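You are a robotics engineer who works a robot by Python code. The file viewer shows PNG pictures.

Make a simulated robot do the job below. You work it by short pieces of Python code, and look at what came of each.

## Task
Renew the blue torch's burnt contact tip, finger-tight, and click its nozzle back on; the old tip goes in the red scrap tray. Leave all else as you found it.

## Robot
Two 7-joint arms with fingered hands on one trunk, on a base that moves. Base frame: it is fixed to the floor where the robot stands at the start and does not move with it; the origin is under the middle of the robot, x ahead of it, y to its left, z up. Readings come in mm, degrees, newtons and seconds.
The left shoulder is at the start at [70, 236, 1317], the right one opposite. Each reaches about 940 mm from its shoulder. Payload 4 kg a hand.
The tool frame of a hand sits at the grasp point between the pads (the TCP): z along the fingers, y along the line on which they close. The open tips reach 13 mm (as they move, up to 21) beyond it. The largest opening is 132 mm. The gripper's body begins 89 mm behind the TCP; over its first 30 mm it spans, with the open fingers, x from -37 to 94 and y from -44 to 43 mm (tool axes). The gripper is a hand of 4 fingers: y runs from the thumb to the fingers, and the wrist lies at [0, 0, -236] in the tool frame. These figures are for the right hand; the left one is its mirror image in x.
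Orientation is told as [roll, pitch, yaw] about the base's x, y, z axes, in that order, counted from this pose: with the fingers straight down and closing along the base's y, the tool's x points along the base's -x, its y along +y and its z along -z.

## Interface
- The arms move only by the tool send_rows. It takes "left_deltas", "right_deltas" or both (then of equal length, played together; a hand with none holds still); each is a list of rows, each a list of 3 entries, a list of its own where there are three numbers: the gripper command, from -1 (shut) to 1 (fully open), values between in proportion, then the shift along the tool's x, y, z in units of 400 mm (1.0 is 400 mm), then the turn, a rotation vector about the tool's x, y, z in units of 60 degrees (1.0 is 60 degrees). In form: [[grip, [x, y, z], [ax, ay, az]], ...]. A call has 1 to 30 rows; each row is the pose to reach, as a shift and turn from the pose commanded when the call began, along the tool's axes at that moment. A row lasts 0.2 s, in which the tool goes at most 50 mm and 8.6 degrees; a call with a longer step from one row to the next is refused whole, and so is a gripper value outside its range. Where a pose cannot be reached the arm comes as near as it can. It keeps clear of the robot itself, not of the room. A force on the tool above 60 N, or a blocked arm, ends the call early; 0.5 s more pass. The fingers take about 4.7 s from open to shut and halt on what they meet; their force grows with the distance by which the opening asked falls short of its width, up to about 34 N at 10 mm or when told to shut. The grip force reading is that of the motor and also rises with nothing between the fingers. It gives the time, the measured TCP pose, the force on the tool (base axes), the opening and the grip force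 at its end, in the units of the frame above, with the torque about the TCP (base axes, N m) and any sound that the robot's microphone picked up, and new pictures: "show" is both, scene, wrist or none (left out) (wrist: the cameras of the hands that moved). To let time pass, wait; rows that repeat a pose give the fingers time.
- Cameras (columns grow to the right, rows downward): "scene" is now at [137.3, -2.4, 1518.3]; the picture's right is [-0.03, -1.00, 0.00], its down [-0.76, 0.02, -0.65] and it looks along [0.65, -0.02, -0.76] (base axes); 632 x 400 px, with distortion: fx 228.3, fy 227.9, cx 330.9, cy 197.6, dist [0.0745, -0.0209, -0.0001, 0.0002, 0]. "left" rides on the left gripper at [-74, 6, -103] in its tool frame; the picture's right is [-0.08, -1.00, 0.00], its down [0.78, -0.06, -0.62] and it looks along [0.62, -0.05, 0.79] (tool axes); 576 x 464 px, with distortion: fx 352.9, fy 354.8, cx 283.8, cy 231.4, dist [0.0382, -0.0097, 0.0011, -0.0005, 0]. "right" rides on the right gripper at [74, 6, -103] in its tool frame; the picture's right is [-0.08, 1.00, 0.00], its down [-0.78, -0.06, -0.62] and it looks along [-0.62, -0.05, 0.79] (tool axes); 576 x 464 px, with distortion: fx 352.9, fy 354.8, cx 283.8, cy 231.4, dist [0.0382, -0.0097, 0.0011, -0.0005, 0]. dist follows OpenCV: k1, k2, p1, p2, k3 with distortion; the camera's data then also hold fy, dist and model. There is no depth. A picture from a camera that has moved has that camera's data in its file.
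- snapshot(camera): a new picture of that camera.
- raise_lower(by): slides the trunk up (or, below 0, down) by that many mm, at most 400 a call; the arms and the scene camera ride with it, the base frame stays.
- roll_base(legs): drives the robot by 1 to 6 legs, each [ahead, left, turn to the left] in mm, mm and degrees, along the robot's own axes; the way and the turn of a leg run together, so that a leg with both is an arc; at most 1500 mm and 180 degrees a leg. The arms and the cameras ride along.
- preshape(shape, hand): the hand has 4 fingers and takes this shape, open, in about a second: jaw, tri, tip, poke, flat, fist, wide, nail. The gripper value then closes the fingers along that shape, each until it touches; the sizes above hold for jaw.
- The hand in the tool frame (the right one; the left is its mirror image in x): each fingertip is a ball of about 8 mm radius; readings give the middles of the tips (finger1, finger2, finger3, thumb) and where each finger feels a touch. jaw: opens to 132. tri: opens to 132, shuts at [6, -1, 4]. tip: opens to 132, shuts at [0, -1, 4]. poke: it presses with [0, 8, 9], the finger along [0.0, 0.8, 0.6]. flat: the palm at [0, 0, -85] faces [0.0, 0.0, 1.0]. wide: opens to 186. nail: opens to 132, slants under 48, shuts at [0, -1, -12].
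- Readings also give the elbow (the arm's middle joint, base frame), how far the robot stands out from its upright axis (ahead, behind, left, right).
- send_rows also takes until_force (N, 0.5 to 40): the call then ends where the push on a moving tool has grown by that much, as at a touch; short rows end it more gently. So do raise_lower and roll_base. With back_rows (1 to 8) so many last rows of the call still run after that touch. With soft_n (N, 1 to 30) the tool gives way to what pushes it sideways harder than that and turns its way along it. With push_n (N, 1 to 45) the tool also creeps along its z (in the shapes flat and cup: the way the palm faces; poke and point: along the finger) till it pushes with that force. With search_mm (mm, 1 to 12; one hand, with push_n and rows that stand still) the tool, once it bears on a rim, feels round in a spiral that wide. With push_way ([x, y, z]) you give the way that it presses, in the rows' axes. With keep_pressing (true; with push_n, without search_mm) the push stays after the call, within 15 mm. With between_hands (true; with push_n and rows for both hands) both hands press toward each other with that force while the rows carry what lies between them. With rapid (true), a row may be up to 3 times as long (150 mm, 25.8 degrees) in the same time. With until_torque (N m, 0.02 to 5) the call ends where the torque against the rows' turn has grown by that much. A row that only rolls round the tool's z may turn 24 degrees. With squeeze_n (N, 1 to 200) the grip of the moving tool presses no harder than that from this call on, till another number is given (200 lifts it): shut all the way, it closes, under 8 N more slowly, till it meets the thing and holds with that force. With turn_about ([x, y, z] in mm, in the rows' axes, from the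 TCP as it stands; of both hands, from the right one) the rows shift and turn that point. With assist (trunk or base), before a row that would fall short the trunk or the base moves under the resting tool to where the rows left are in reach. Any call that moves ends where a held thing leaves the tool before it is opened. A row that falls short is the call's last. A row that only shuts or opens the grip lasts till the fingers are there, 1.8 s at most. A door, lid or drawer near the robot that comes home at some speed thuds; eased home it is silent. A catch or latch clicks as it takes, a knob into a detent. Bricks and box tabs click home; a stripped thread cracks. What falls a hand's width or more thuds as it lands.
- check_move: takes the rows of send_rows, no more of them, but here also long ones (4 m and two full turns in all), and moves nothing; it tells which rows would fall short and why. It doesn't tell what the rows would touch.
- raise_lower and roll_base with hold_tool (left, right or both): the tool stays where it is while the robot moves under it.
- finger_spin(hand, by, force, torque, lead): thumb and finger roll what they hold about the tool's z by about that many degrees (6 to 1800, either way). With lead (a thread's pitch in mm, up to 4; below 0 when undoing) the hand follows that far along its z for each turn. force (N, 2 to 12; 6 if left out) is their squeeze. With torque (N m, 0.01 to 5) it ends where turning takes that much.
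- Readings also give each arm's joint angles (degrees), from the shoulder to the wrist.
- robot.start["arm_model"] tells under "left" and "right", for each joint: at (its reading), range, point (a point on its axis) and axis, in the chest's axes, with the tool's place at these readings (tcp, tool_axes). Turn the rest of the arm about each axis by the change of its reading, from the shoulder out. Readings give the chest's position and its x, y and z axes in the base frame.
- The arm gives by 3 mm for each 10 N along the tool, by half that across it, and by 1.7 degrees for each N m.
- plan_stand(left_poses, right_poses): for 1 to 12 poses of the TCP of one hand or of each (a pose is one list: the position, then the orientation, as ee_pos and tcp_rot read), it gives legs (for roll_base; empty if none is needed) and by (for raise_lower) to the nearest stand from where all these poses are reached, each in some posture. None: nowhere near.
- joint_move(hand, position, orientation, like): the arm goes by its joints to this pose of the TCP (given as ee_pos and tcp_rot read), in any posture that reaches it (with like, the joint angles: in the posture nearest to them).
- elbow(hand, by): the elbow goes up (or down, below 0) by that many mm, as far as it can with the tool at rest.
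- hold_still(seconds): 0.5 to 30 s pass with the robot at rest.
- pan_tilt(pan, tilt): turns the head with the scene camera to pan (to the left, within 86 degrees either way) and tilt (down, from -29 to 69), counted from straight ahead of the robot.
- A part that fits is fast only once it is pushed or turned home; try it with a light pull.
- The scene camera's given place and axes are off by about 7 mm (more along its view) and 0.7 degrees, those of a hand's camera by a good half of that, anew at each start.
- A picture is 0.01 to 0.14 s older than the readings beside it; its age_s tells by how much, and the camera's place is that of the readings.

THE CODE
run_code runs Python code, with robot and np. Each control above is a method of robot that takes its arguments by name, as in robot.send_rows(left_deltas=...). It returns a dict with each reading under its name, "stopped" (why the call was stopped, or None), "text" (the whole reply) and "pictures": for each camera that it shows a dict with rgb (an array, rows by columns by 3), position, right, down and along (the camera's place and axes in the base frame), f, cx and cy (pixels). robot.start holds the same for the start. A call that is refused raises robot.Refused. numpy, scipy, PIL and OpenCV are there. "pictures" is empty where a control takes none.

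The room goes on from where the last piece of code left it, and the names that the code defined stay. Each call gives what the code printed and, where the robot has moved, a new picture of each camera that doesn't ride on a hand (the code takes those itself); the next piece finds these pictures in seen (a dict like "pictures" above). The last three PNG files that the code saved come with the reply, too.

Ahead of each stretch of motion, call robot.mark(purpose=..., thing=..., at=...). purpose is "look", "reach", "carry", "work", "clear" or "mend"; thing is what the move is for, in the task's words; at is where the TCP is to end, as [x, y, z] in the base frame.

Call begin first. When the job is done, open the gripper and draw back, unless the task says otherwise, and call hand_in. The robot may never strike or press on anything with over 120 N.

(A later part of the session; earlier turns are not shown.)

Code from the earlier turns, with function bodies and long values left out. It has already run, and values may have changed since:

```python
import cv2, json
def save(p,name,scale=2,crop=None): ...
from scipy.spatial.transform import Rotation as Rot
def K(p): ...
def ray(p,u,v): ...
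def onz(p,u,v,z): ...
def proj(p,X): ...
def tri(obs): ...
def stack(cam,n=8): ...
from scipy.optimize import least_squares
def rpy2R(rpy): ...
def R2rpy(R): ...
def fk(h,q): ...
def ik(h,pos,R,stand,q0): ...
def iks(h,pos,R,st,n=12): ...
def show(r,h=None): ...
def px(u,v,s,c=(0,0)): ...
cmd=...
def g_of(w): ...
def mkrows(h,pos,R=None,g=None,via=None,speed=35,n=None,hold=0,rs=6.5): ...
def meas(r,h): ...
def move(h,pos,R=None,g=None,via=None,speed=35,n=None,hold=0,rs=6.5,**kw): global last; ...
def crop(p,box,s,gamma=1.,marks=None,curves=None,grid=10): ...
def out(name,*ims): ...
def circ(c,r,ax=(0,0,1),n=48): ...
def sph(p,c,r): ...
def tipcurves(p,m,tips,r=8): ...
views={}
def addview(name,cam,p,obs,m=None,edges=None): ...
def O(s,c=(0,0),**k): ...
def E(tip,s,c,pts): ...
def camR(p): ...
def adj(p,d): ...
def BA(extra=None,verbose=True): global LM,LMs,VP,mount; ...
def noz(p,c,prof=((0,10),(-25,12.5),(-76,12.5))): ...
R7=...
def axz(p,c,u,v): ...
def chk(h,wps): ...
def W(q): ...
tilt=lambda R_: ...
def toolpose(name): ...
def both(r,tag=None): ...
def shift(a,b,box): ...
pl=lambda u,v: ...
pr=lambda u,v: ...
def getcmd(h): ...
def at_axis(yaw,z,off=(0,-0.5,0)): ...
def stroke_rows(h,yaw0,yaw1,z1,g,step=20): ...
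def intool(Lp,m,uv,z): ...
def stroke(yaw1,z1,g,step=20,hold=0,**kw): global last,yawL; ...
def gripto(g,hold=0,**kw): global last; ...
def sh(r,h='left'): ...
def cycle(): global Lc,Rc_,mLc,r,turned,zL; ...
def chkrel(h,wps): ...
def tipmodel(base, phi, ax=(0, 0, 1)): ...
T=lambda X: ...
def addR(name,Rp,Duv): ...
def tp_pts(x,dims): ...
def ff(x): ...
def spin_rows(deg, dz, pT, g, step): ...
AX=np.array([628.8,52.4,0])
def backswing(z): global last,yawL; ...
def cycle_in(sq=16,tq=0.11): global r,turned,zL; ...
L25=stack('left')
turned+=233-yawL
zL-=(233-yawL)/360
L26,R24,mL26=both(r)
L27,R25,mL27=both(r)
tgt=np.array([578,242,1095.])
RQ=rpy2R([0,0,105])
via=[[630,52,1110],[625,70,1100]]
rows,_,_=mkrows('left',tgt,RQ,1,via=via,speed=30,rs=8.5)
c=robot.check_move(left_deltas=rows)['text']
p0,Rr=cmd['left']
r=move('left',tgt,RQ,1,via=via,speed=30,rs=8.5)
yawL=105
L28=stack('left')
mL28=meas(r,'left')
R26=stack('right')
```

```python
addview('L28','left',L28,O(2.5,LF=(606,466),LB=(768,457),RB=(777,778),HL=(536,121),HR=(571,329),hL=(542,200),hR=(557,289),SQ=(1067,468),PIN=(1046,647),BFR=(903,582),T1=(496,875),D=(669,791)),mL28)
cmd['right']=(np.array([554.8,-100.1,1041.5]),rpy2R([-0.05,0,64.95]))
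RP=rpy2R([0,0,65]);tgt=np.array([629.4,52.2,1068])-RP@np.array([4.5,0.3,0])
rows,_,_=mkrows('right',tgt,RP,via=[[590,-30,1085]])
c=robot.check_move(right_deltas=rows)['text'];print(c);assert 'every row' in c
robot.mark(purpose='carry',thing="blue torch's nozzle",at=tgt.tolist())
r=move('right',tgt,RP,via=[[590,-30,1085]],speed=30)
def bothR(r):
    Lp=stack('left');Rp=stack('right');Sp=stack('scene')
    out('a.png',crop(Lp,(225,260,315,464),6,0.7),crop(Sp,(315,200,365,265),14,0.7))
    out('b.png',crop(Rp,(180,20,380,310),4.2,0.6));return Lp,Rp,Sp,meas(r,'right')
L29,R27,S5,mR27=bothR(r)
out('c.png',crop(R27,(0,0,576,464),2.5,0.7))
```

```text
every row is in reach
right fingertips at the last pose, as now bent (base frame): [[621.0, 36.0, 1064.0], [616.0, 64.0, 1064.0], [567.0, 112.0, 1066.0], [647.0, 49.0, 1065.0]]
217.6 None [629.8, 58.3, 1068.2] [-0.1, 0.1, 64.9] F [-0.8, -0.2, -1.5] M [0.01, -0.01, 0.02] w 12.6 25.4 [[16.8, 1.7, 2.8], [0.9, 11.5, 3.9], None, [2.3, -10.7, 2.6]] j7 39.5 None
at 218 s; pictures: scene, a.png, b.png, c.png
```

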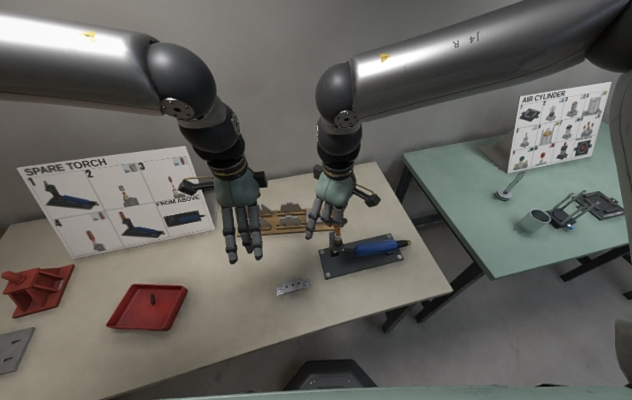

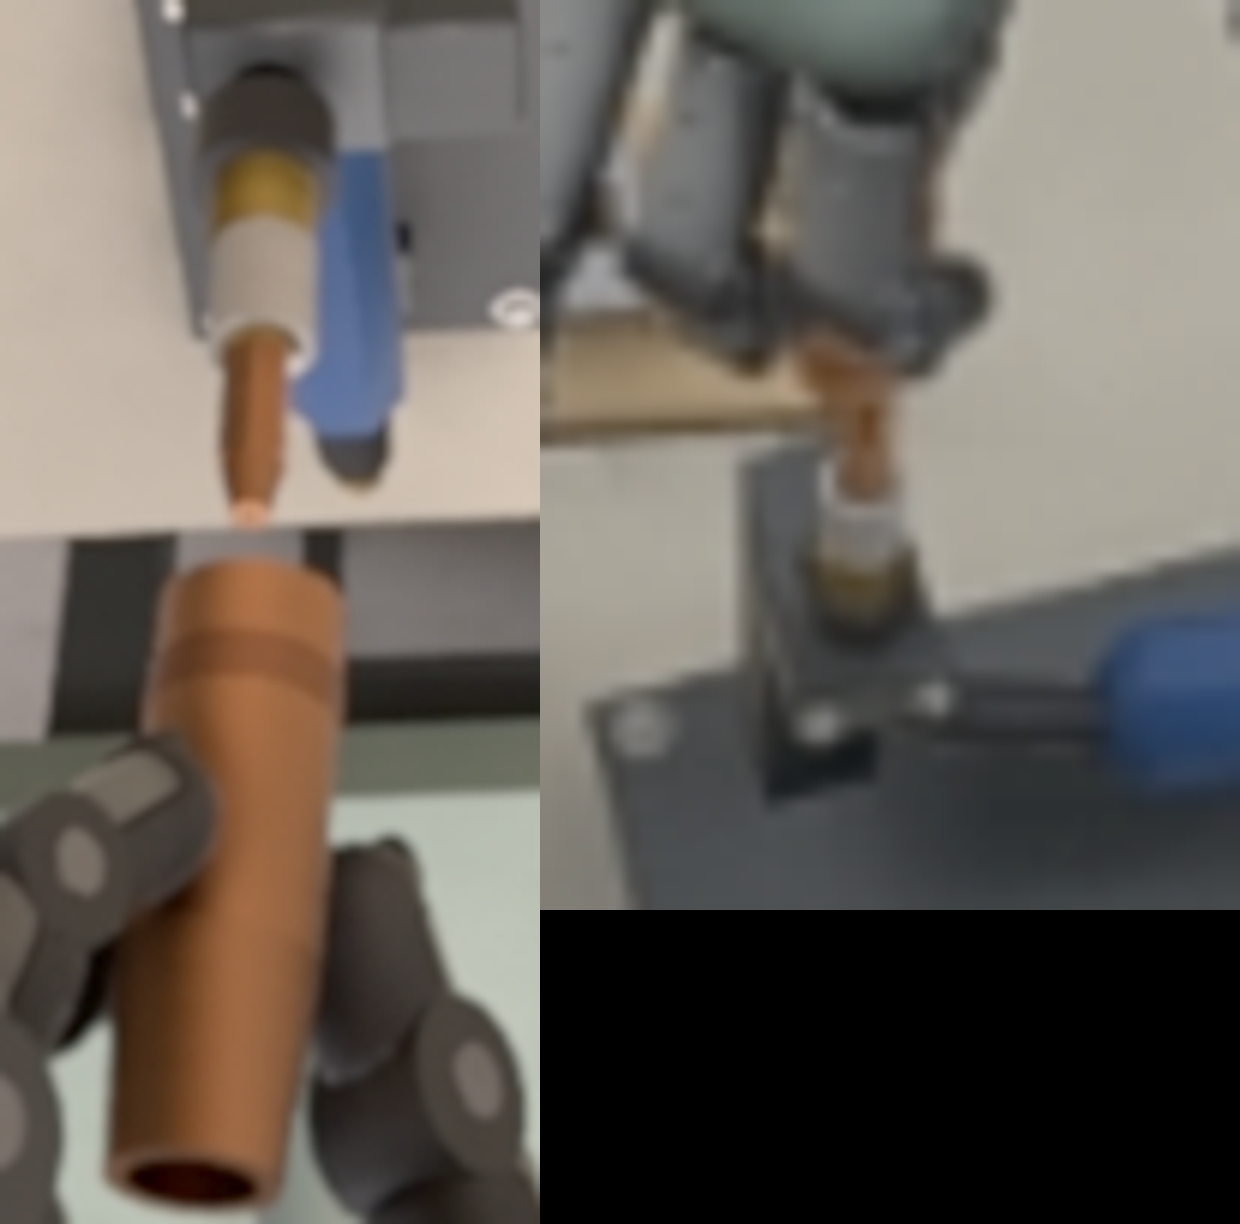

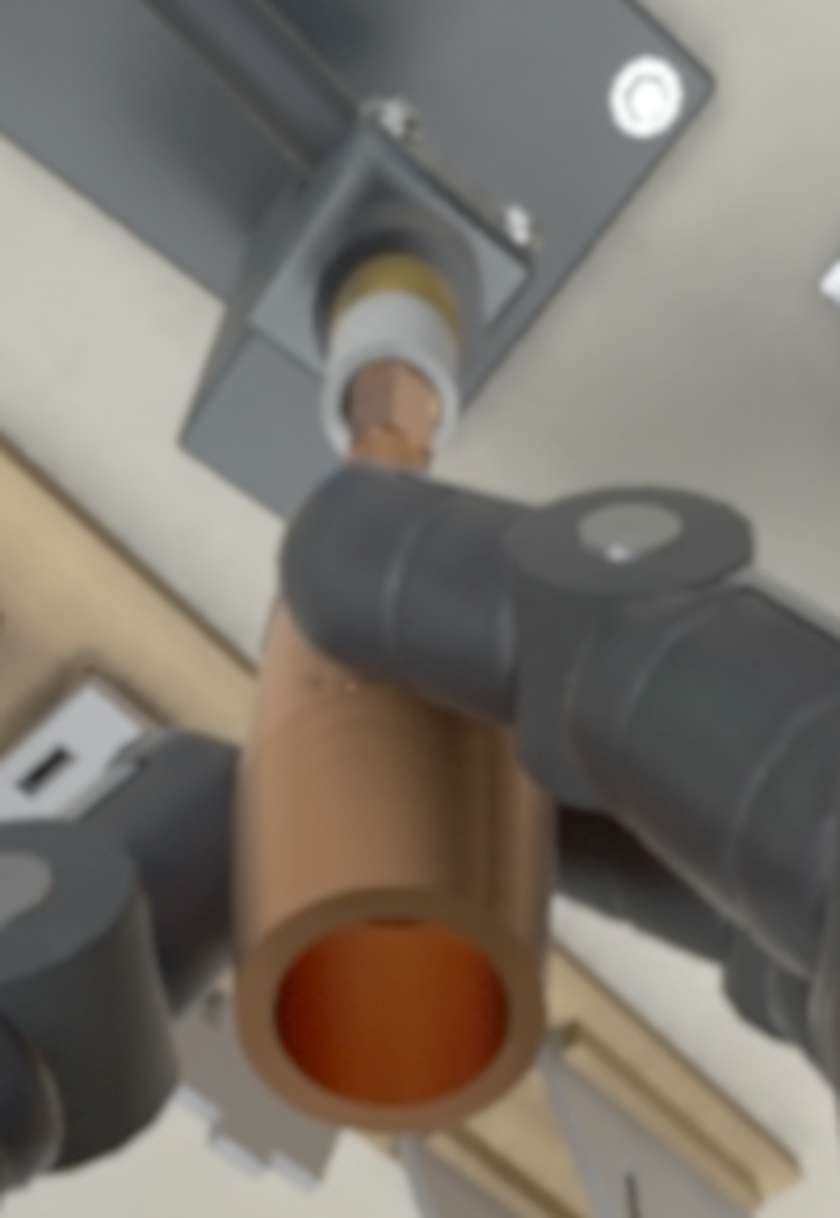

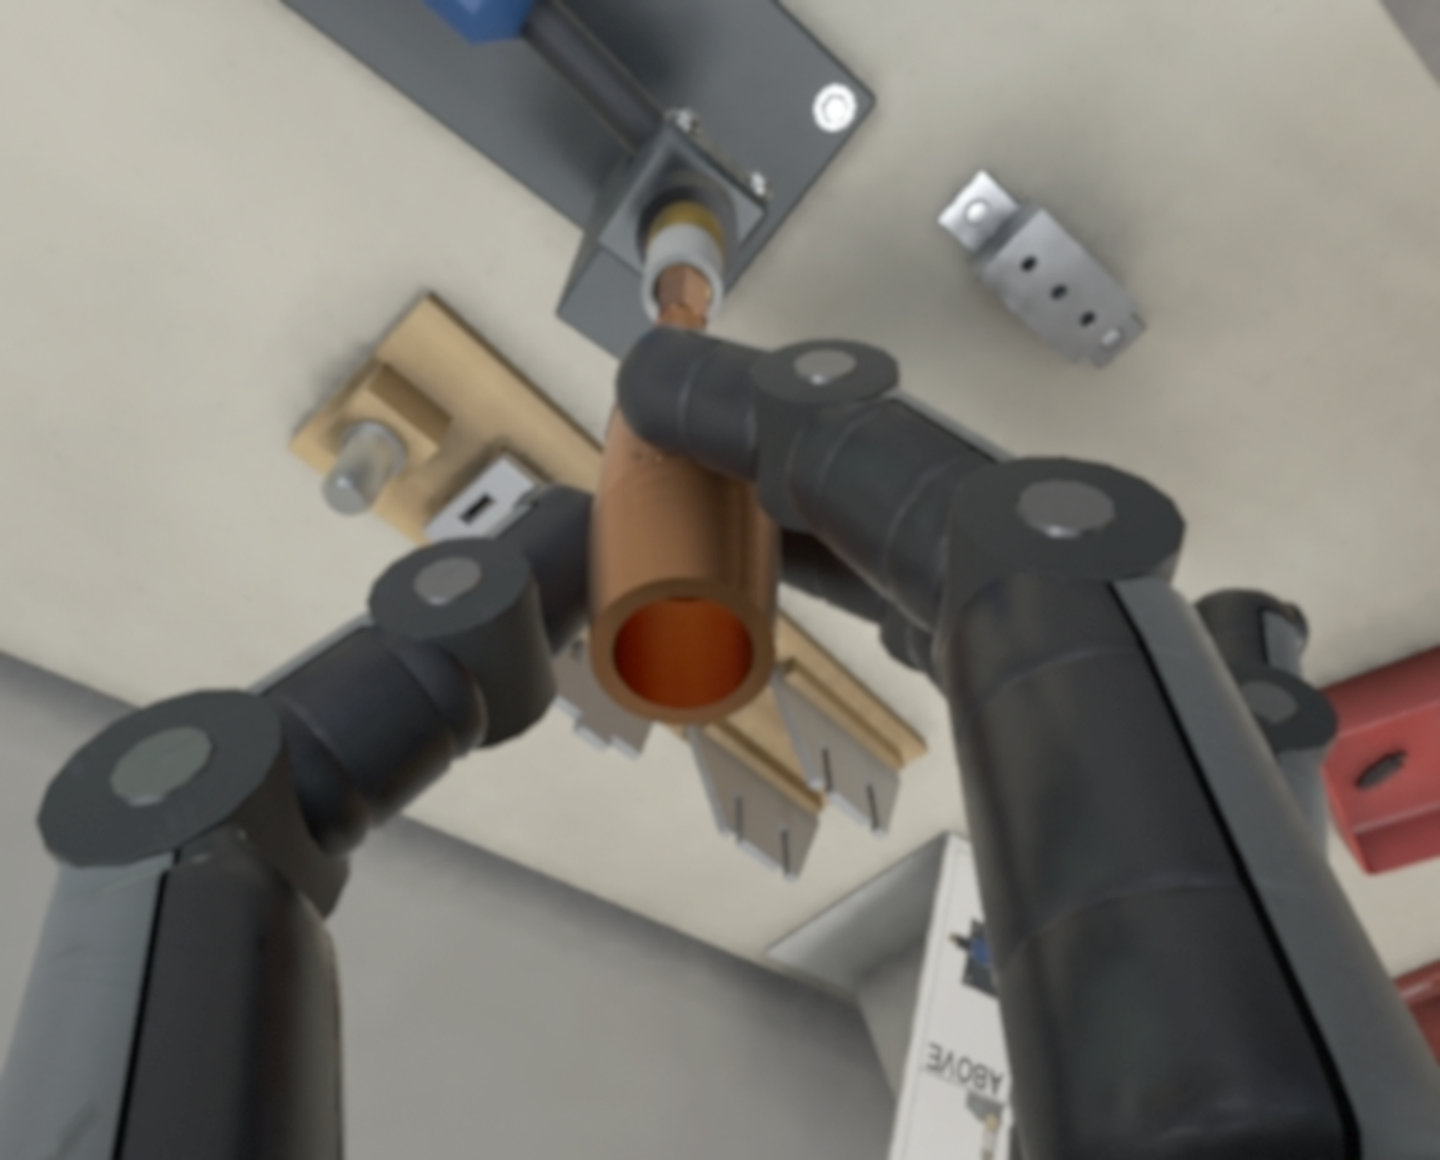

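```python
addview('R27','right',R27,{**O(2.5,HR=(977,210),hR=(1029,263),hL=(1088,318),HL=(1111,335),PIN=(343,493),BFR=(428,293)),**O(4.2,(180,20),LF=(646,97),D=(390,407))},mR27)
def addL(name,Lp,ref='L28'):
    obs={}
    for k,uv in views[ref]['obs'].items():
        u_,v_=int(uv[0]),int(uv[1])
        try:
            d=shift(views[ref]['p'],Lp,(u_-8,v_-8,u_+8,v_+8))
            if np.linalg.norm(d)<2.5: obs[k]=tuple(np.array(uv)+d)
        except cv2.error: pass
    addview(name,'left',Lp,obs);print(list(obs))
addL('L29',L29);views['L29']['obs'].update(O(6,(225,260),D=(259,341)))
addview('S5','scene',S5,O(14,(315,200),D=(323,478),LB=(102,728),CS2=(281,724),CS1=(392,695)))
BA(verbose=False);tpR=toolpose('R27');print(LM['D'],tpR[0],R2rpy(tpR[1]),cmd['right'][0])
pL=lambda u,v:px(u,v,6,(225,260));pR=lambda u,v:px(u,v,4.2,(180,20));pS=lambda u,v:px(u-540,v,14,(315,200))
sil=[('L29',pL(*a),1) for a in[(161,610),(146,715),(345,615),(340,715),(332,830)]]+[('R27',pR(*a),1) for a in[(270,630),(254,700),(237,790),(553,800)]]+[('S5',pS(791,350),.4)]
def fn(x):
    top=x[:3];a=np.array([x[3],x[4],-1]);a/=np.linalg.norm(a)
    res=list((proj(VP['L29'],top)[0]-pL(192,1179))/.5)+list((proj(VP['R27'],top)[0]-pR(392,1014))/1.)
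    for n,uv,w in sil:
        o,d=ray(VP[n],*uv);c=np.cross(a,d);res.append(w*(abs((o-top)@c)/np.linalg.norm(c)-x[5])/.35)
    res.append((proj(VP['L29'],circ(top+a*x[6],x[5],a,90))[:,1].min()-pL(252,557)[1])/.5)
    c=tpR[0]+tpR[1]@[5.3,0.5,3.3];res+=list(np.cross(c-top,a)/.8)
    res+=[(x[5]-12)/.3,(x[6]-69)/2]
    return np.array(res)
s=least_squares(fn,[629,52,1098,0,0,12,70]);xn=s.x;print(xn,s.fun)
aN=np.array([xn[3],xn[4],-1]);aN/=np.linalg.norm(aN);bot=xn[:3]+aN*xn[6]
print('bottom rel',bot-LM['D'],'tilt',np.degrees(aN[:2]),'tool',tpR[1].T@(bot-tpR[0]),tpR[1].T@(xn[:3]-tpR[0]))
cv=lambda p:[proj(p,circ(xn[:3]+aN*z,r_,aN)) for z,r_ in((0,10),(25,12),(xn[6],12))]
out('a.png',crop(L29,(225,330,315,464),6,0.7,curves=cv(VP['L29'])),crop(S5,(320,205,355,245),14,0.7,curves=cv(VP['S5'])),crop(R27,(220,110,330,310),4,0.7,curves=cv(VP['R27'])))
```

```text
['LF', 'LB', 'RB', 'HL', 'HR', 'hL', 'hR', 'SQ', 'PIN', 'BFR', 'D']
[629.41  52.37 983.81] [ 629.63   58.54 1067.32] [-0.01  0.06 64.92] [ 631.57   56.15 1068.  ]
[ 625.58   51.68 1097.96    0.05    0.06   12.37   67.63] [-0.3  -0.37 -0.24  0.65  0.56  0.37 -0.    0.95  1.16 -0.68 -0.06 -0.17
  0.04 -1.63 -0.15 -0.25 -0.51 -0.04  1.24 -0.69]
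bottom rel [-0.34  3.42 46.74] tilt [2.95 3.48] tool [ 2.69 -0.66 36.78] [  7.97   0.75 -30.63]
at 218 s; pictures: a.png
```

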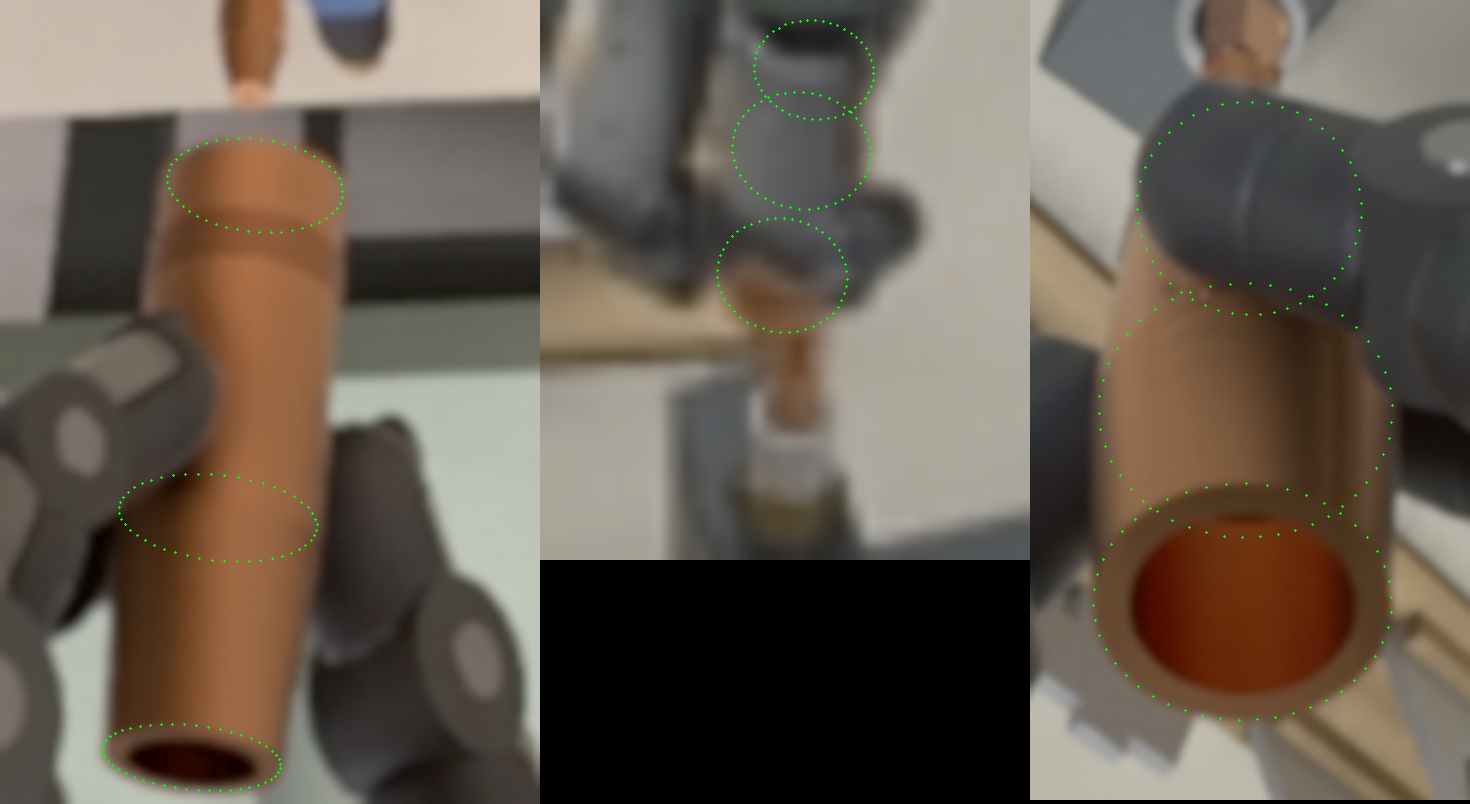

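```python
botT=tpR[1].T@(bot-tpR[0]);topT=tpR[1].T@(xn[:3]-tpR[0])
dR=Rot.align_vectors([[0,0,-1]],[aN])[0].as_matrix();Rw=dR@tpR[1]
want=LM['D']+[0,0,12]-Rw@botT;dp=want-tpR[0];print(dp,R2rpy(Rw))
p0,Rr=cmd['right'];R_=dR@Rr;rv=np.degrees(Rot.from_matrix(Rr.T@R_).as_rotvec())
rows=[[-1,(Rr.T@(dp*[a,a,b])/400).tolist(),(rv*a/60).tolist()] for a,b in[(.25,.08),(.6,.2),(.9,.35),(1,.5),(1,.68),(1,.86),(1,1)]]
robot.mark(purpose='carry',thing="blue torch's nozzle",at=want.tolist())
r=robot.send_rows(right_deltas=rows);last=r;sh(r,'right');cmd['right']=(p0+dp,R_)
L30,R28,S6,mR28=bothR(r)
ideal=lambda p,zb:[proj(p,circ(LM['D']+[0,0,zb+z],r_)) for z,r_ in((0,12.4),(42.6,12.4),(67.6,10))]+[proj(p,circ(LM['D'],8.5))]
out('c.png',crop(L30,(225,290,315,440),6,0.7,curves=ideal(VP['L29'],12)),crop(S6,(320,210,355,260),14,0.7,curves=ideal(VP['S5'],12)))
```

```text
[  2.23  -1.19 -35.05] [ 1.2   4.47 64.97]
219.6 None [633.3, 55.9, 1033.6] [1.2, 4.5, 64.9] F [0.0, -0.6, -1.7] M [0.01, 0.0, -0.02] w 12.6 24.7 [[17.1, 1.7, 2.8], [0.5, 11.6, 4.9], None, [1.8, -11.5, 3.2]] j7 36.6 None
at 220 s; pictures: scene, a.png, b.png, c.png
```

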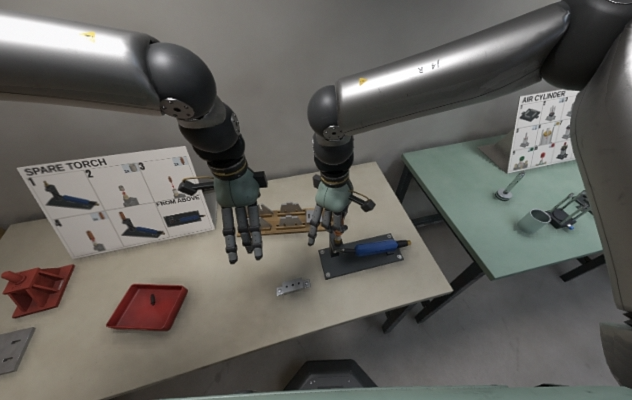

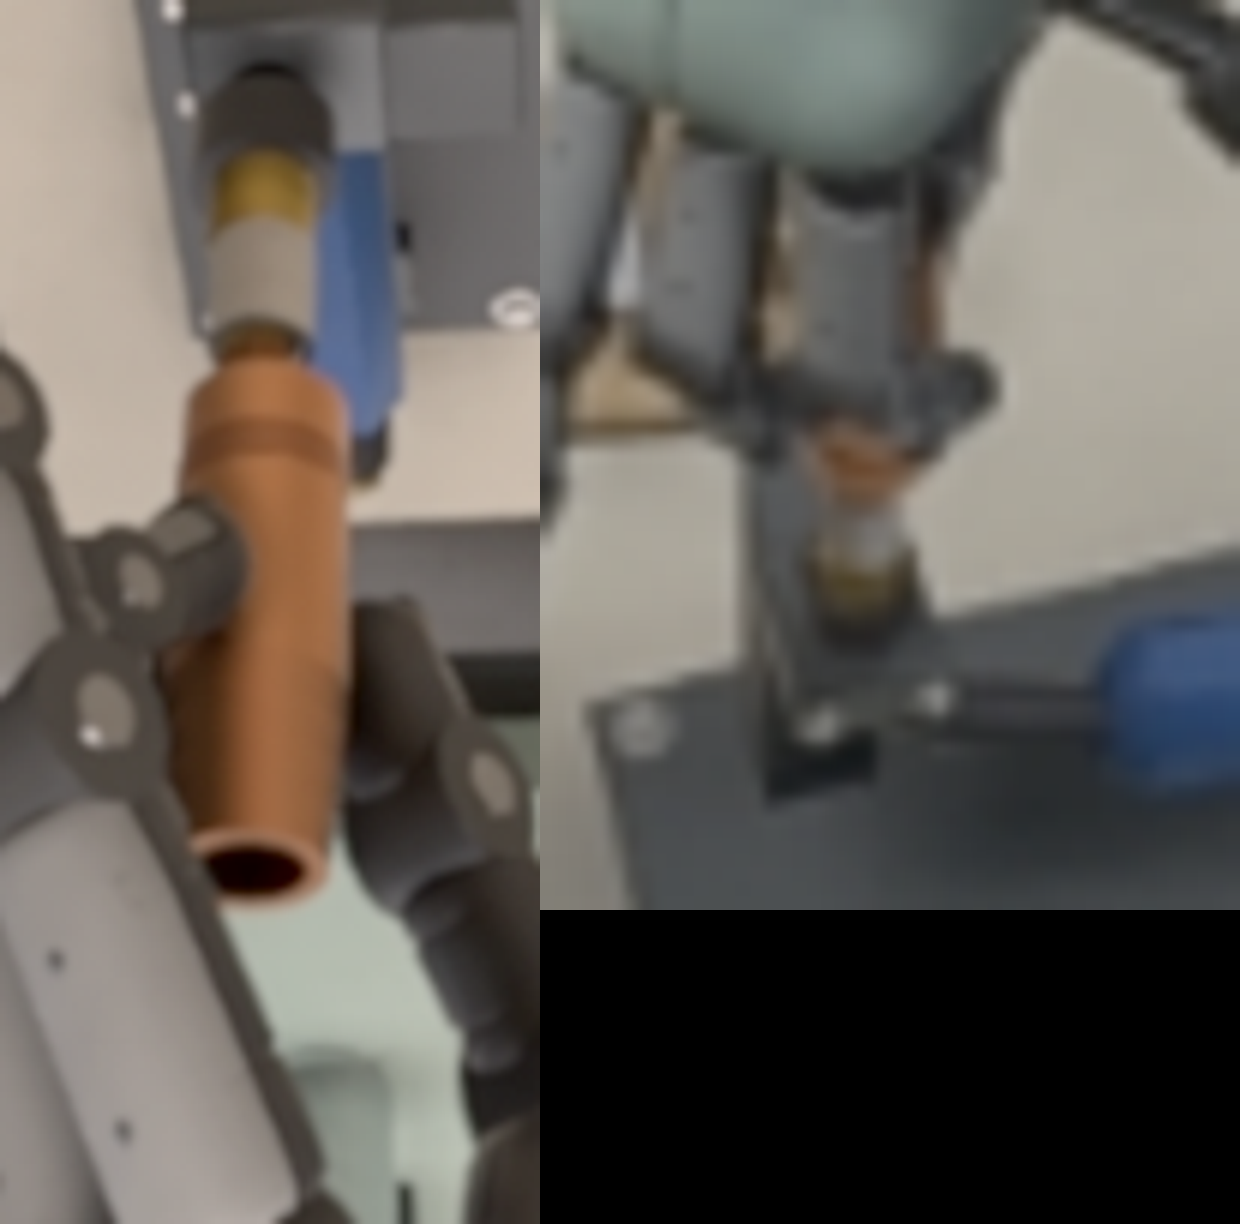

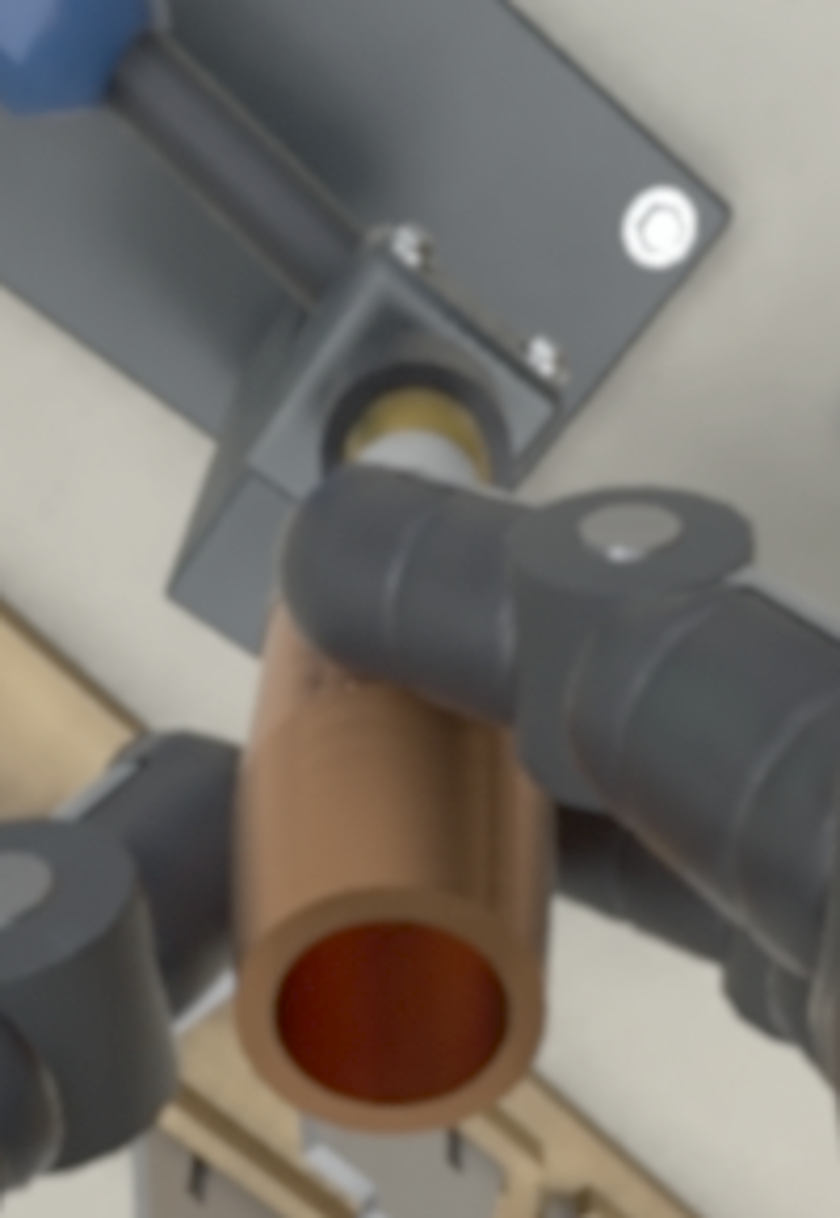

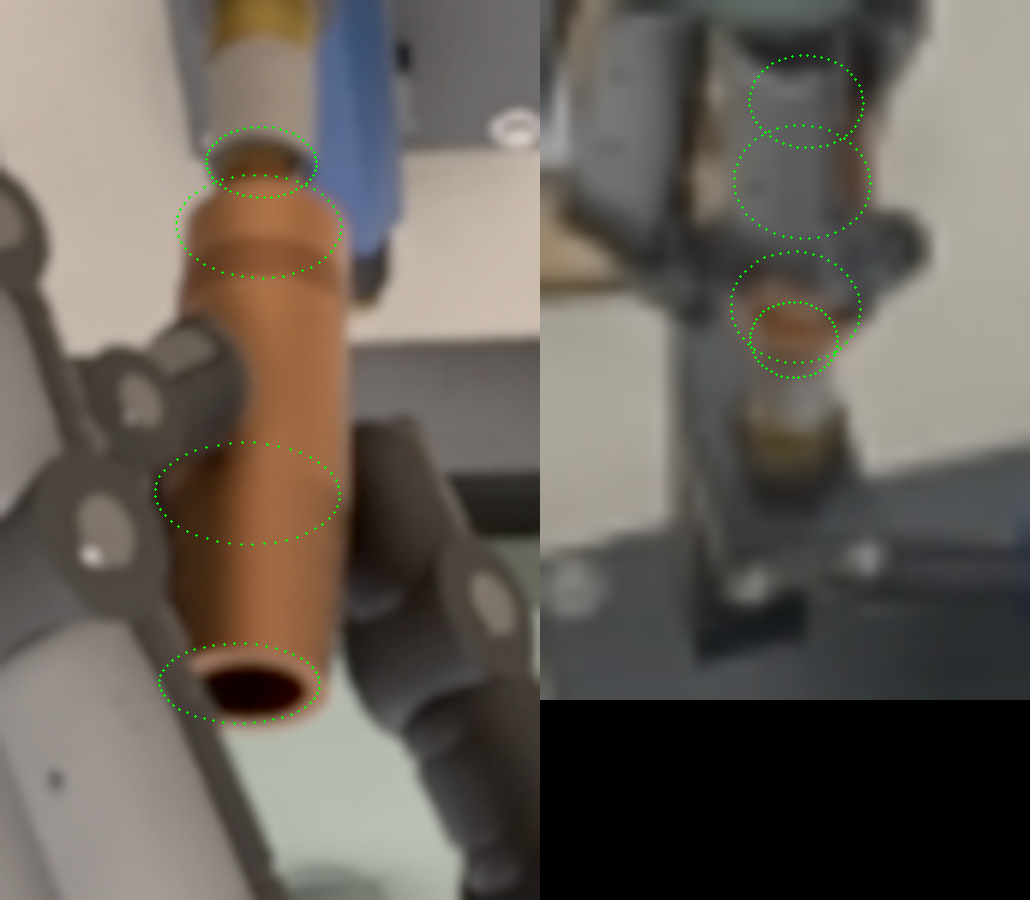

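```python
views['R27']['obs'].update(O(4.2,(180,20),K1=(528,270),K2=(180,441),K3=(250,322),PLF=(713,82)))
addview('R28','right',R28,O(4.2,(180,20),LF=(660,227),K1=(557,402),K2=(168,594),K3=(247,462),PLF=(732,213)),mR28)
views['L19']['obs'].update(O(2.5,K1=(799,284),K2=(556,411),K3=(604,332),PLF=(912,120)))
views['R27']['obs']['NZ27']=pR(392,1014);views['L29']['obs']['NZ27']=pL(192,1179)
views['R28']['obs']['NZ28']=pR(392,1014);views['L29']['obs']['NZ28']=pL(251,869)
BA(verbose=False);t27=toolpose('R27');t28=toolpose('R28')
print(t27[0],t28[0],R2rpy(t28[1]),t27[1].T@(LM['NZ27']-t27[0]),topT)
eb=t28[0]+t28[1]@botT-LM['D'];print('bottom',eb,'top',LM['NZ28']-LM['D'])
```

```text
[ 629.65   58.46 1067.52] [ 633.3    55.74 1033.24] [ 1.25  4.58 64.86] [  7.98   0.79 -30.42] [  7.97   0.75 -30.63]
bottom [ 1.37 -1.68 12.98] top [ 1.41 -0.6  79.58]
at 220 s; pictures: none, as the robot has not moved
```

```python
print(LM['N'],LM['NZ28'])
p0,Rr=cmd['right'];dp=np.array([-1.4,1.2,-34.])
rows=[[-1,(Rr.T@(dp*[a,a,b])/400).tolist(),[0,0,0]] for a,b in[(.5,.08),(1,.18),(1,.29),(1,.39),(1,.49),(1,.6),(1,.71),(1,.82),(1,.92),(1,1),(1,1),(1,1)]]
robot.mark(purpose='carry',thing="blue torch's nozzle",at=(t28[0]+dp).tolist())
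r=robot.send_rows(right_deltas=rows,until_force=5);last=r;sh(r,'right')
cmd['right']=(p0+dp,Rr) if not r['stopped'] else (meas(r,'right')[0],Rr)
L31,R29,S7,mR29=bothR(r)
out('c.png',crop(L31,(225,265,315,415),6,0.7,curves=ideal(VP['L29'],-21)))
```

```text
[ 628.9    52.22 1019.11] [ 630.82   51.78 1063.39]
222.3 None [632.2, 57.4, 999.9] [1.1, 4.5, 64.9] F [1.26, -0.55, 0.09] M [-0.02, -0.06, -0.04] w 12.7 24.9 [[17.1, 1.6, 2.2], [1.1, 11.7, 4.2], None, [2.5, -11.2, 2.0]] j7 37.4 None
at 222 s; pictures: scene, a.png, b.png, c.png
```

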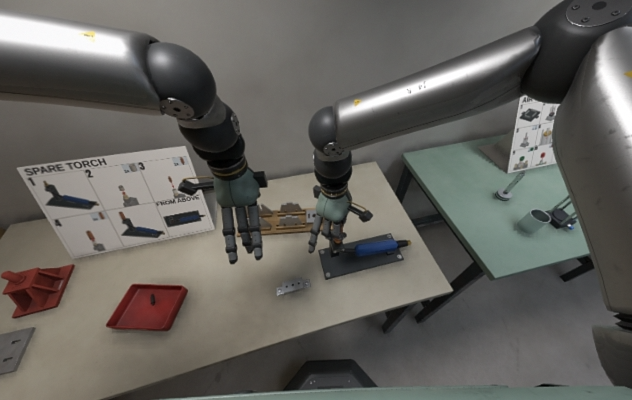

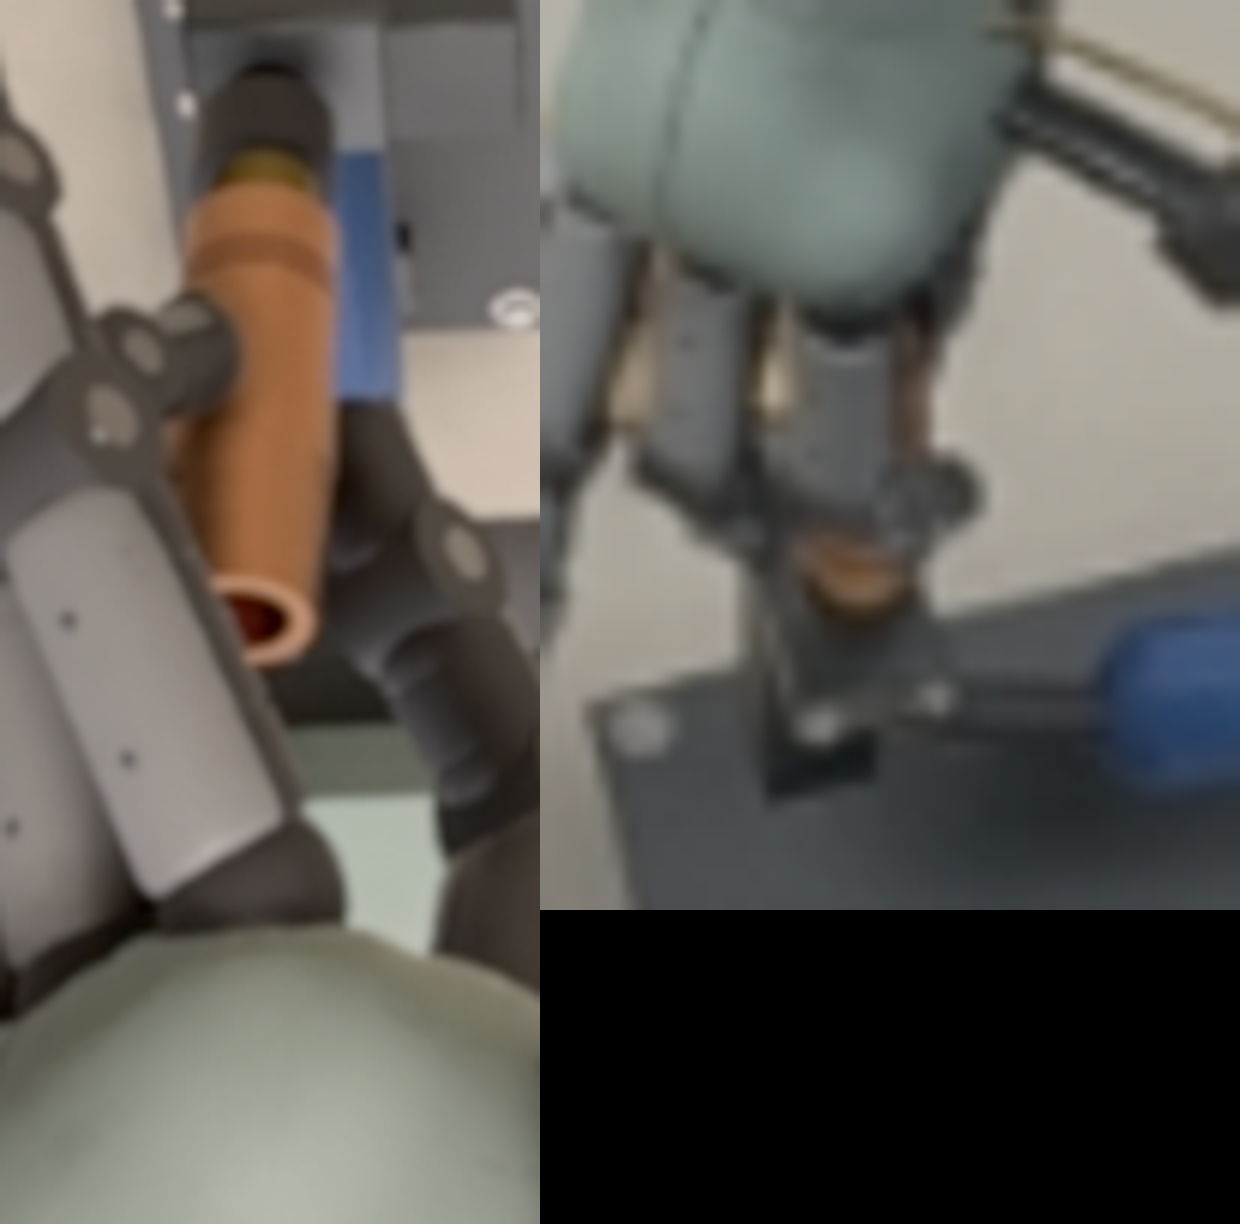

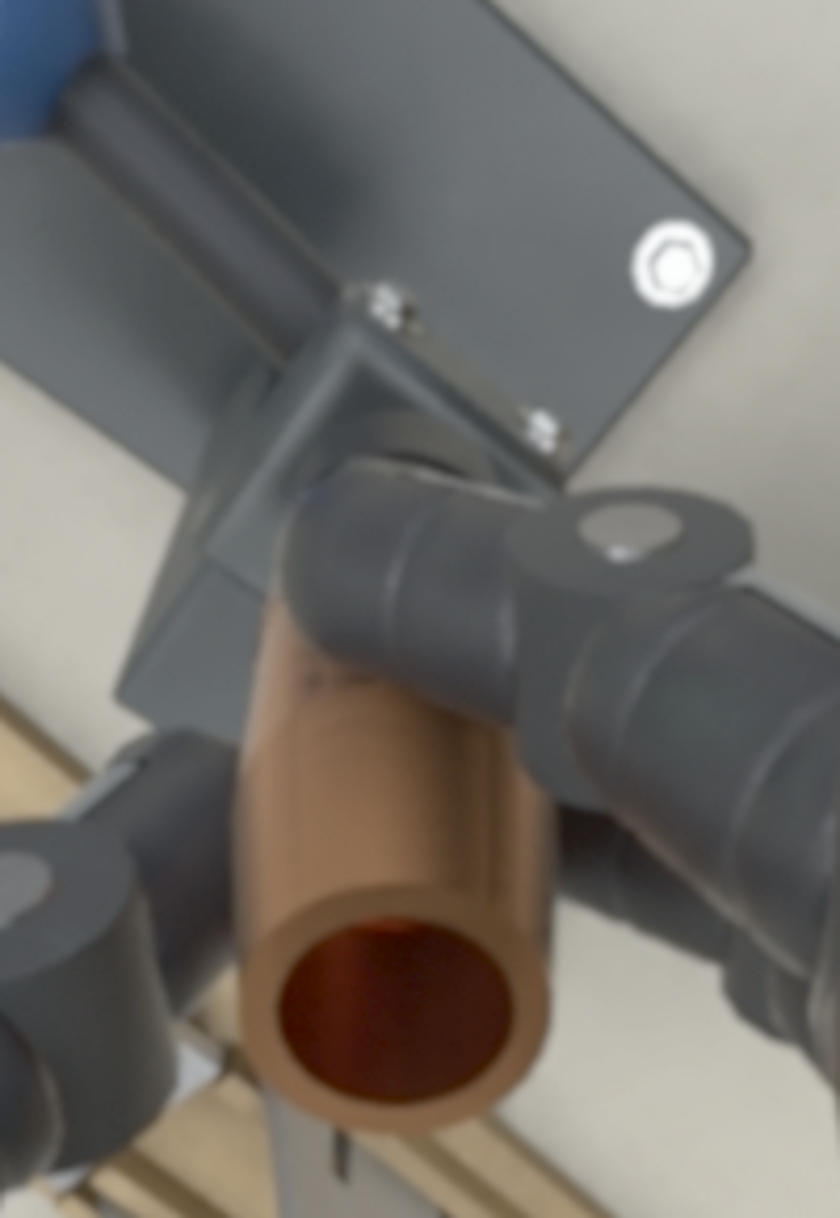

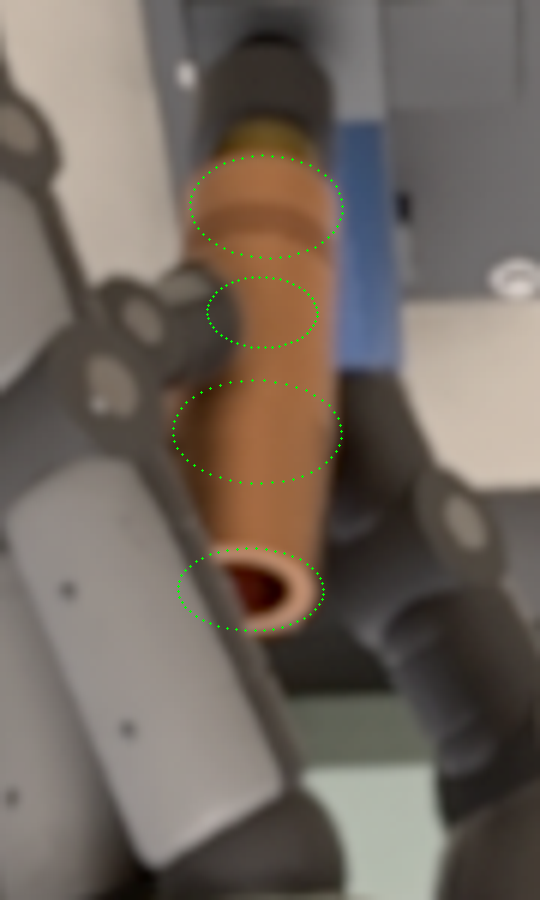

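```python
p0,Rr=cmd['right'];dp=np.array([0.6,-0.2,-16.])
rows=[[-1,(Rr.T@(dp*[a,a,b])/400).tolist(),[0,0,0]] for a,b in[(min(1,i/2),i/8) for i in range(1,9)]+[(1,1),(1,1)]]
robot.mark(purpose='work',thing="blue torch's nozzle",at=[632.6,57,988.5])
r=robot.send_rows(right_deltas=rows,until_force=22);last=r;sh(r,'right')
cmd['right']=(p0+dp,Rr) if not r['stopped'] else (meas(r,'right')[0],Rr)
L32,R30,S8,mR30=bothR(r)
out('c.png',crop(L32,(225,265,315,415),6,0.7,curves=ideal(VP['L29'],LM['N'][2]-67.6-LM['D'][2])))
```

```text
224.5 None [633.4, 56.3, 988.2] [1.1, 4.6, 64.9] F [-1.1, -0.4, 10.53] M [-0.05, -0.01, -0.03] w 13.6 25.2 [[17.7, 1.7, 3.4], [1.4, 12.0, 3.8], None, [2.3, -10.9, 3.2]] j7 36.9 snap
at 225 s; pictures: scene, a.png, b.png, c.png
```

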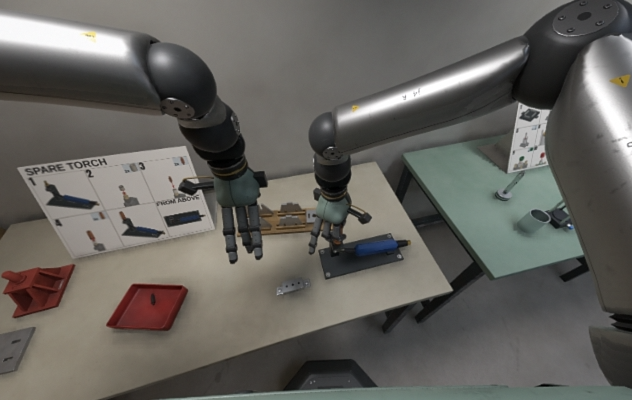

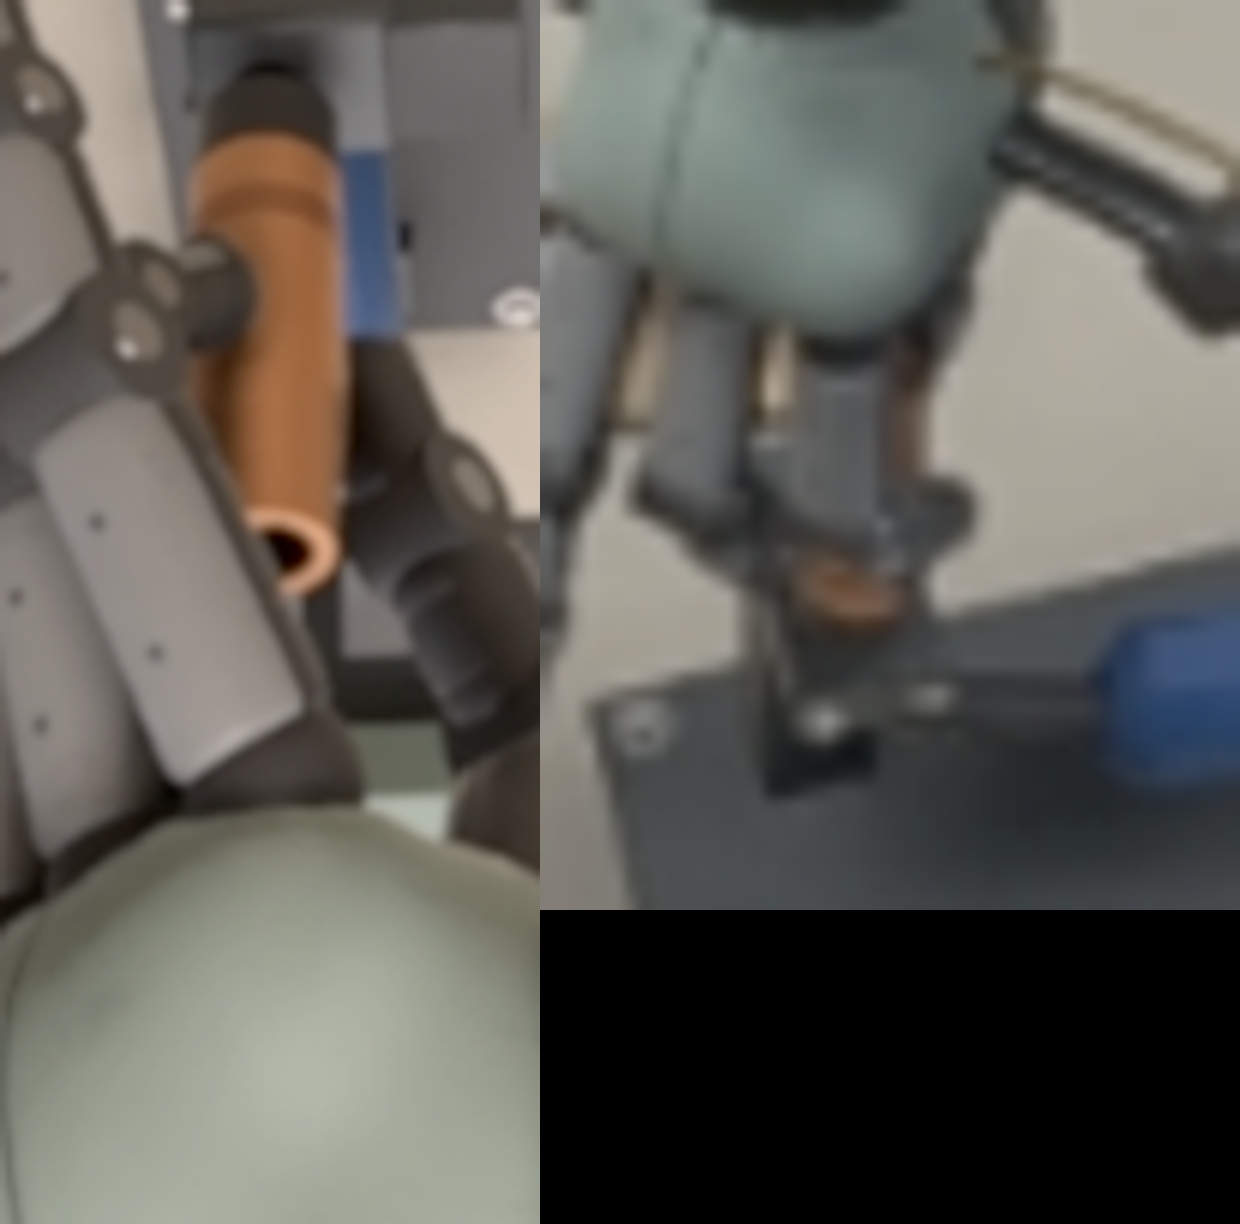

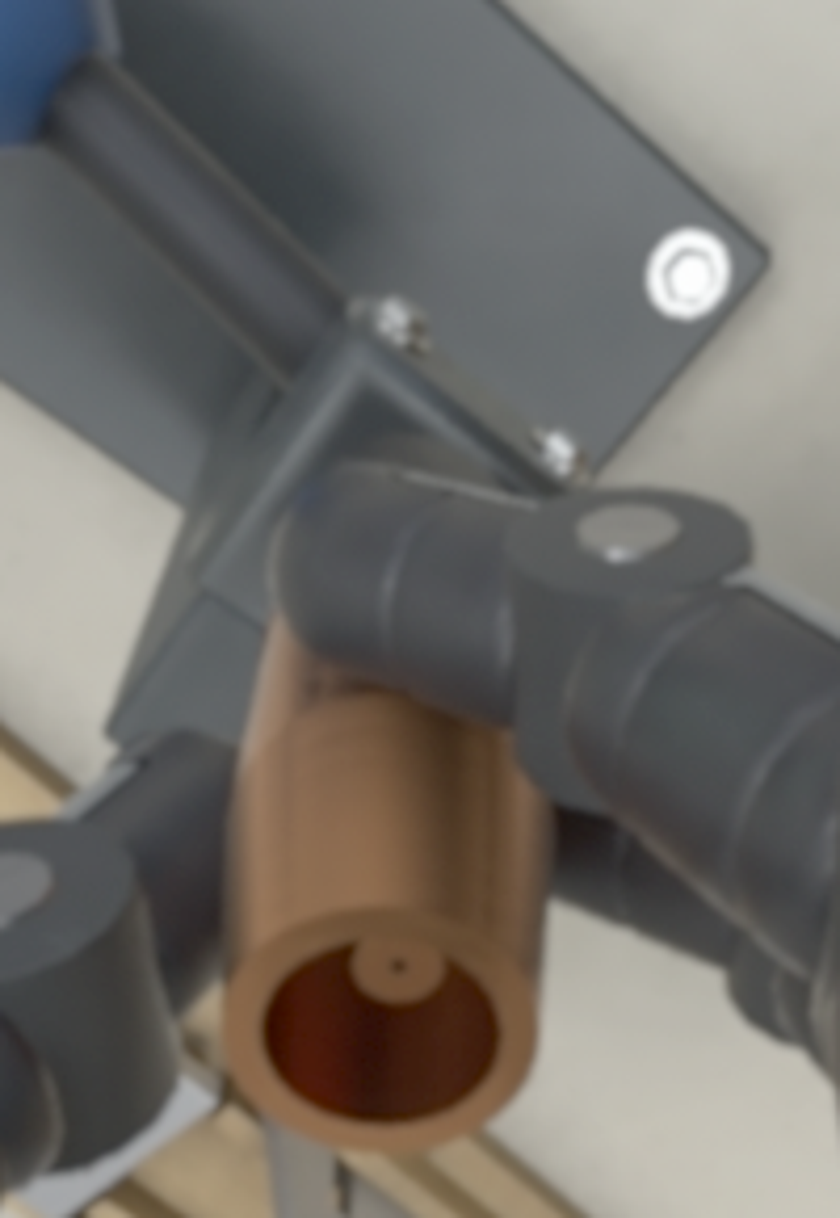

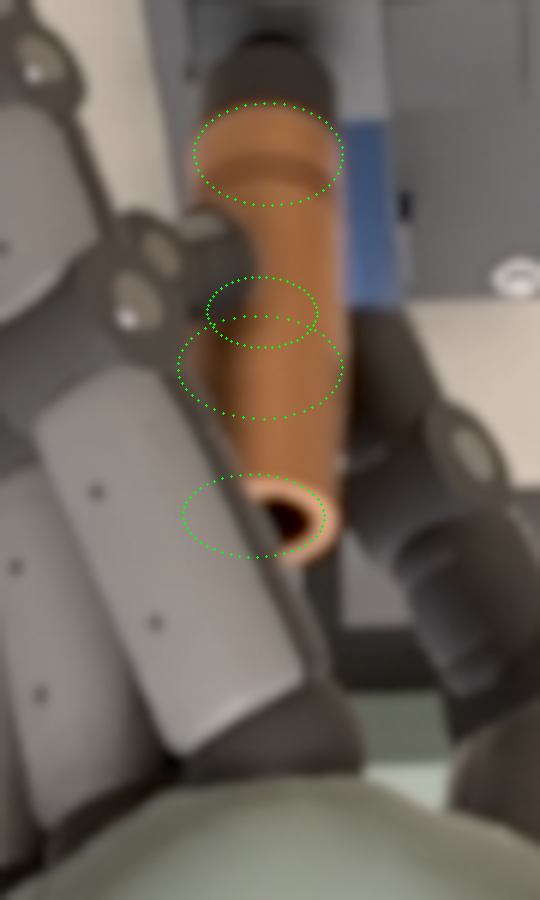

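```python
robot.mark(purpose='work',thing="blue torch's nozzle",at=[632.6,57,990.5])
r=move('right',cmd['right'][0]+[-0.6,-0.2,6.8],n=4,hold=2)
L33,R31,S9,mR31=bothR(r)
out('c.png',crop(L33,(225,265,315,415),6,0.7,curves=ideal(VP['L29'],LM['N'][2]-67.6-LM['D'][2])))
```

```text
225.8 None [632.7, 55.8, 989.3] [1.1, 4.5, 64.9] F [1.19, 0.9, -2.38] M [0.03, -0.05, 0.01] w 13.2 25.2 [[16.5, 1.4, 2.8], [1.5, 11.4, 3.8], None, [2.0, -11.4, 2.9]] j7 37.2 None
at 226 s; pictures: scene, a.png, b.png, c.png
```

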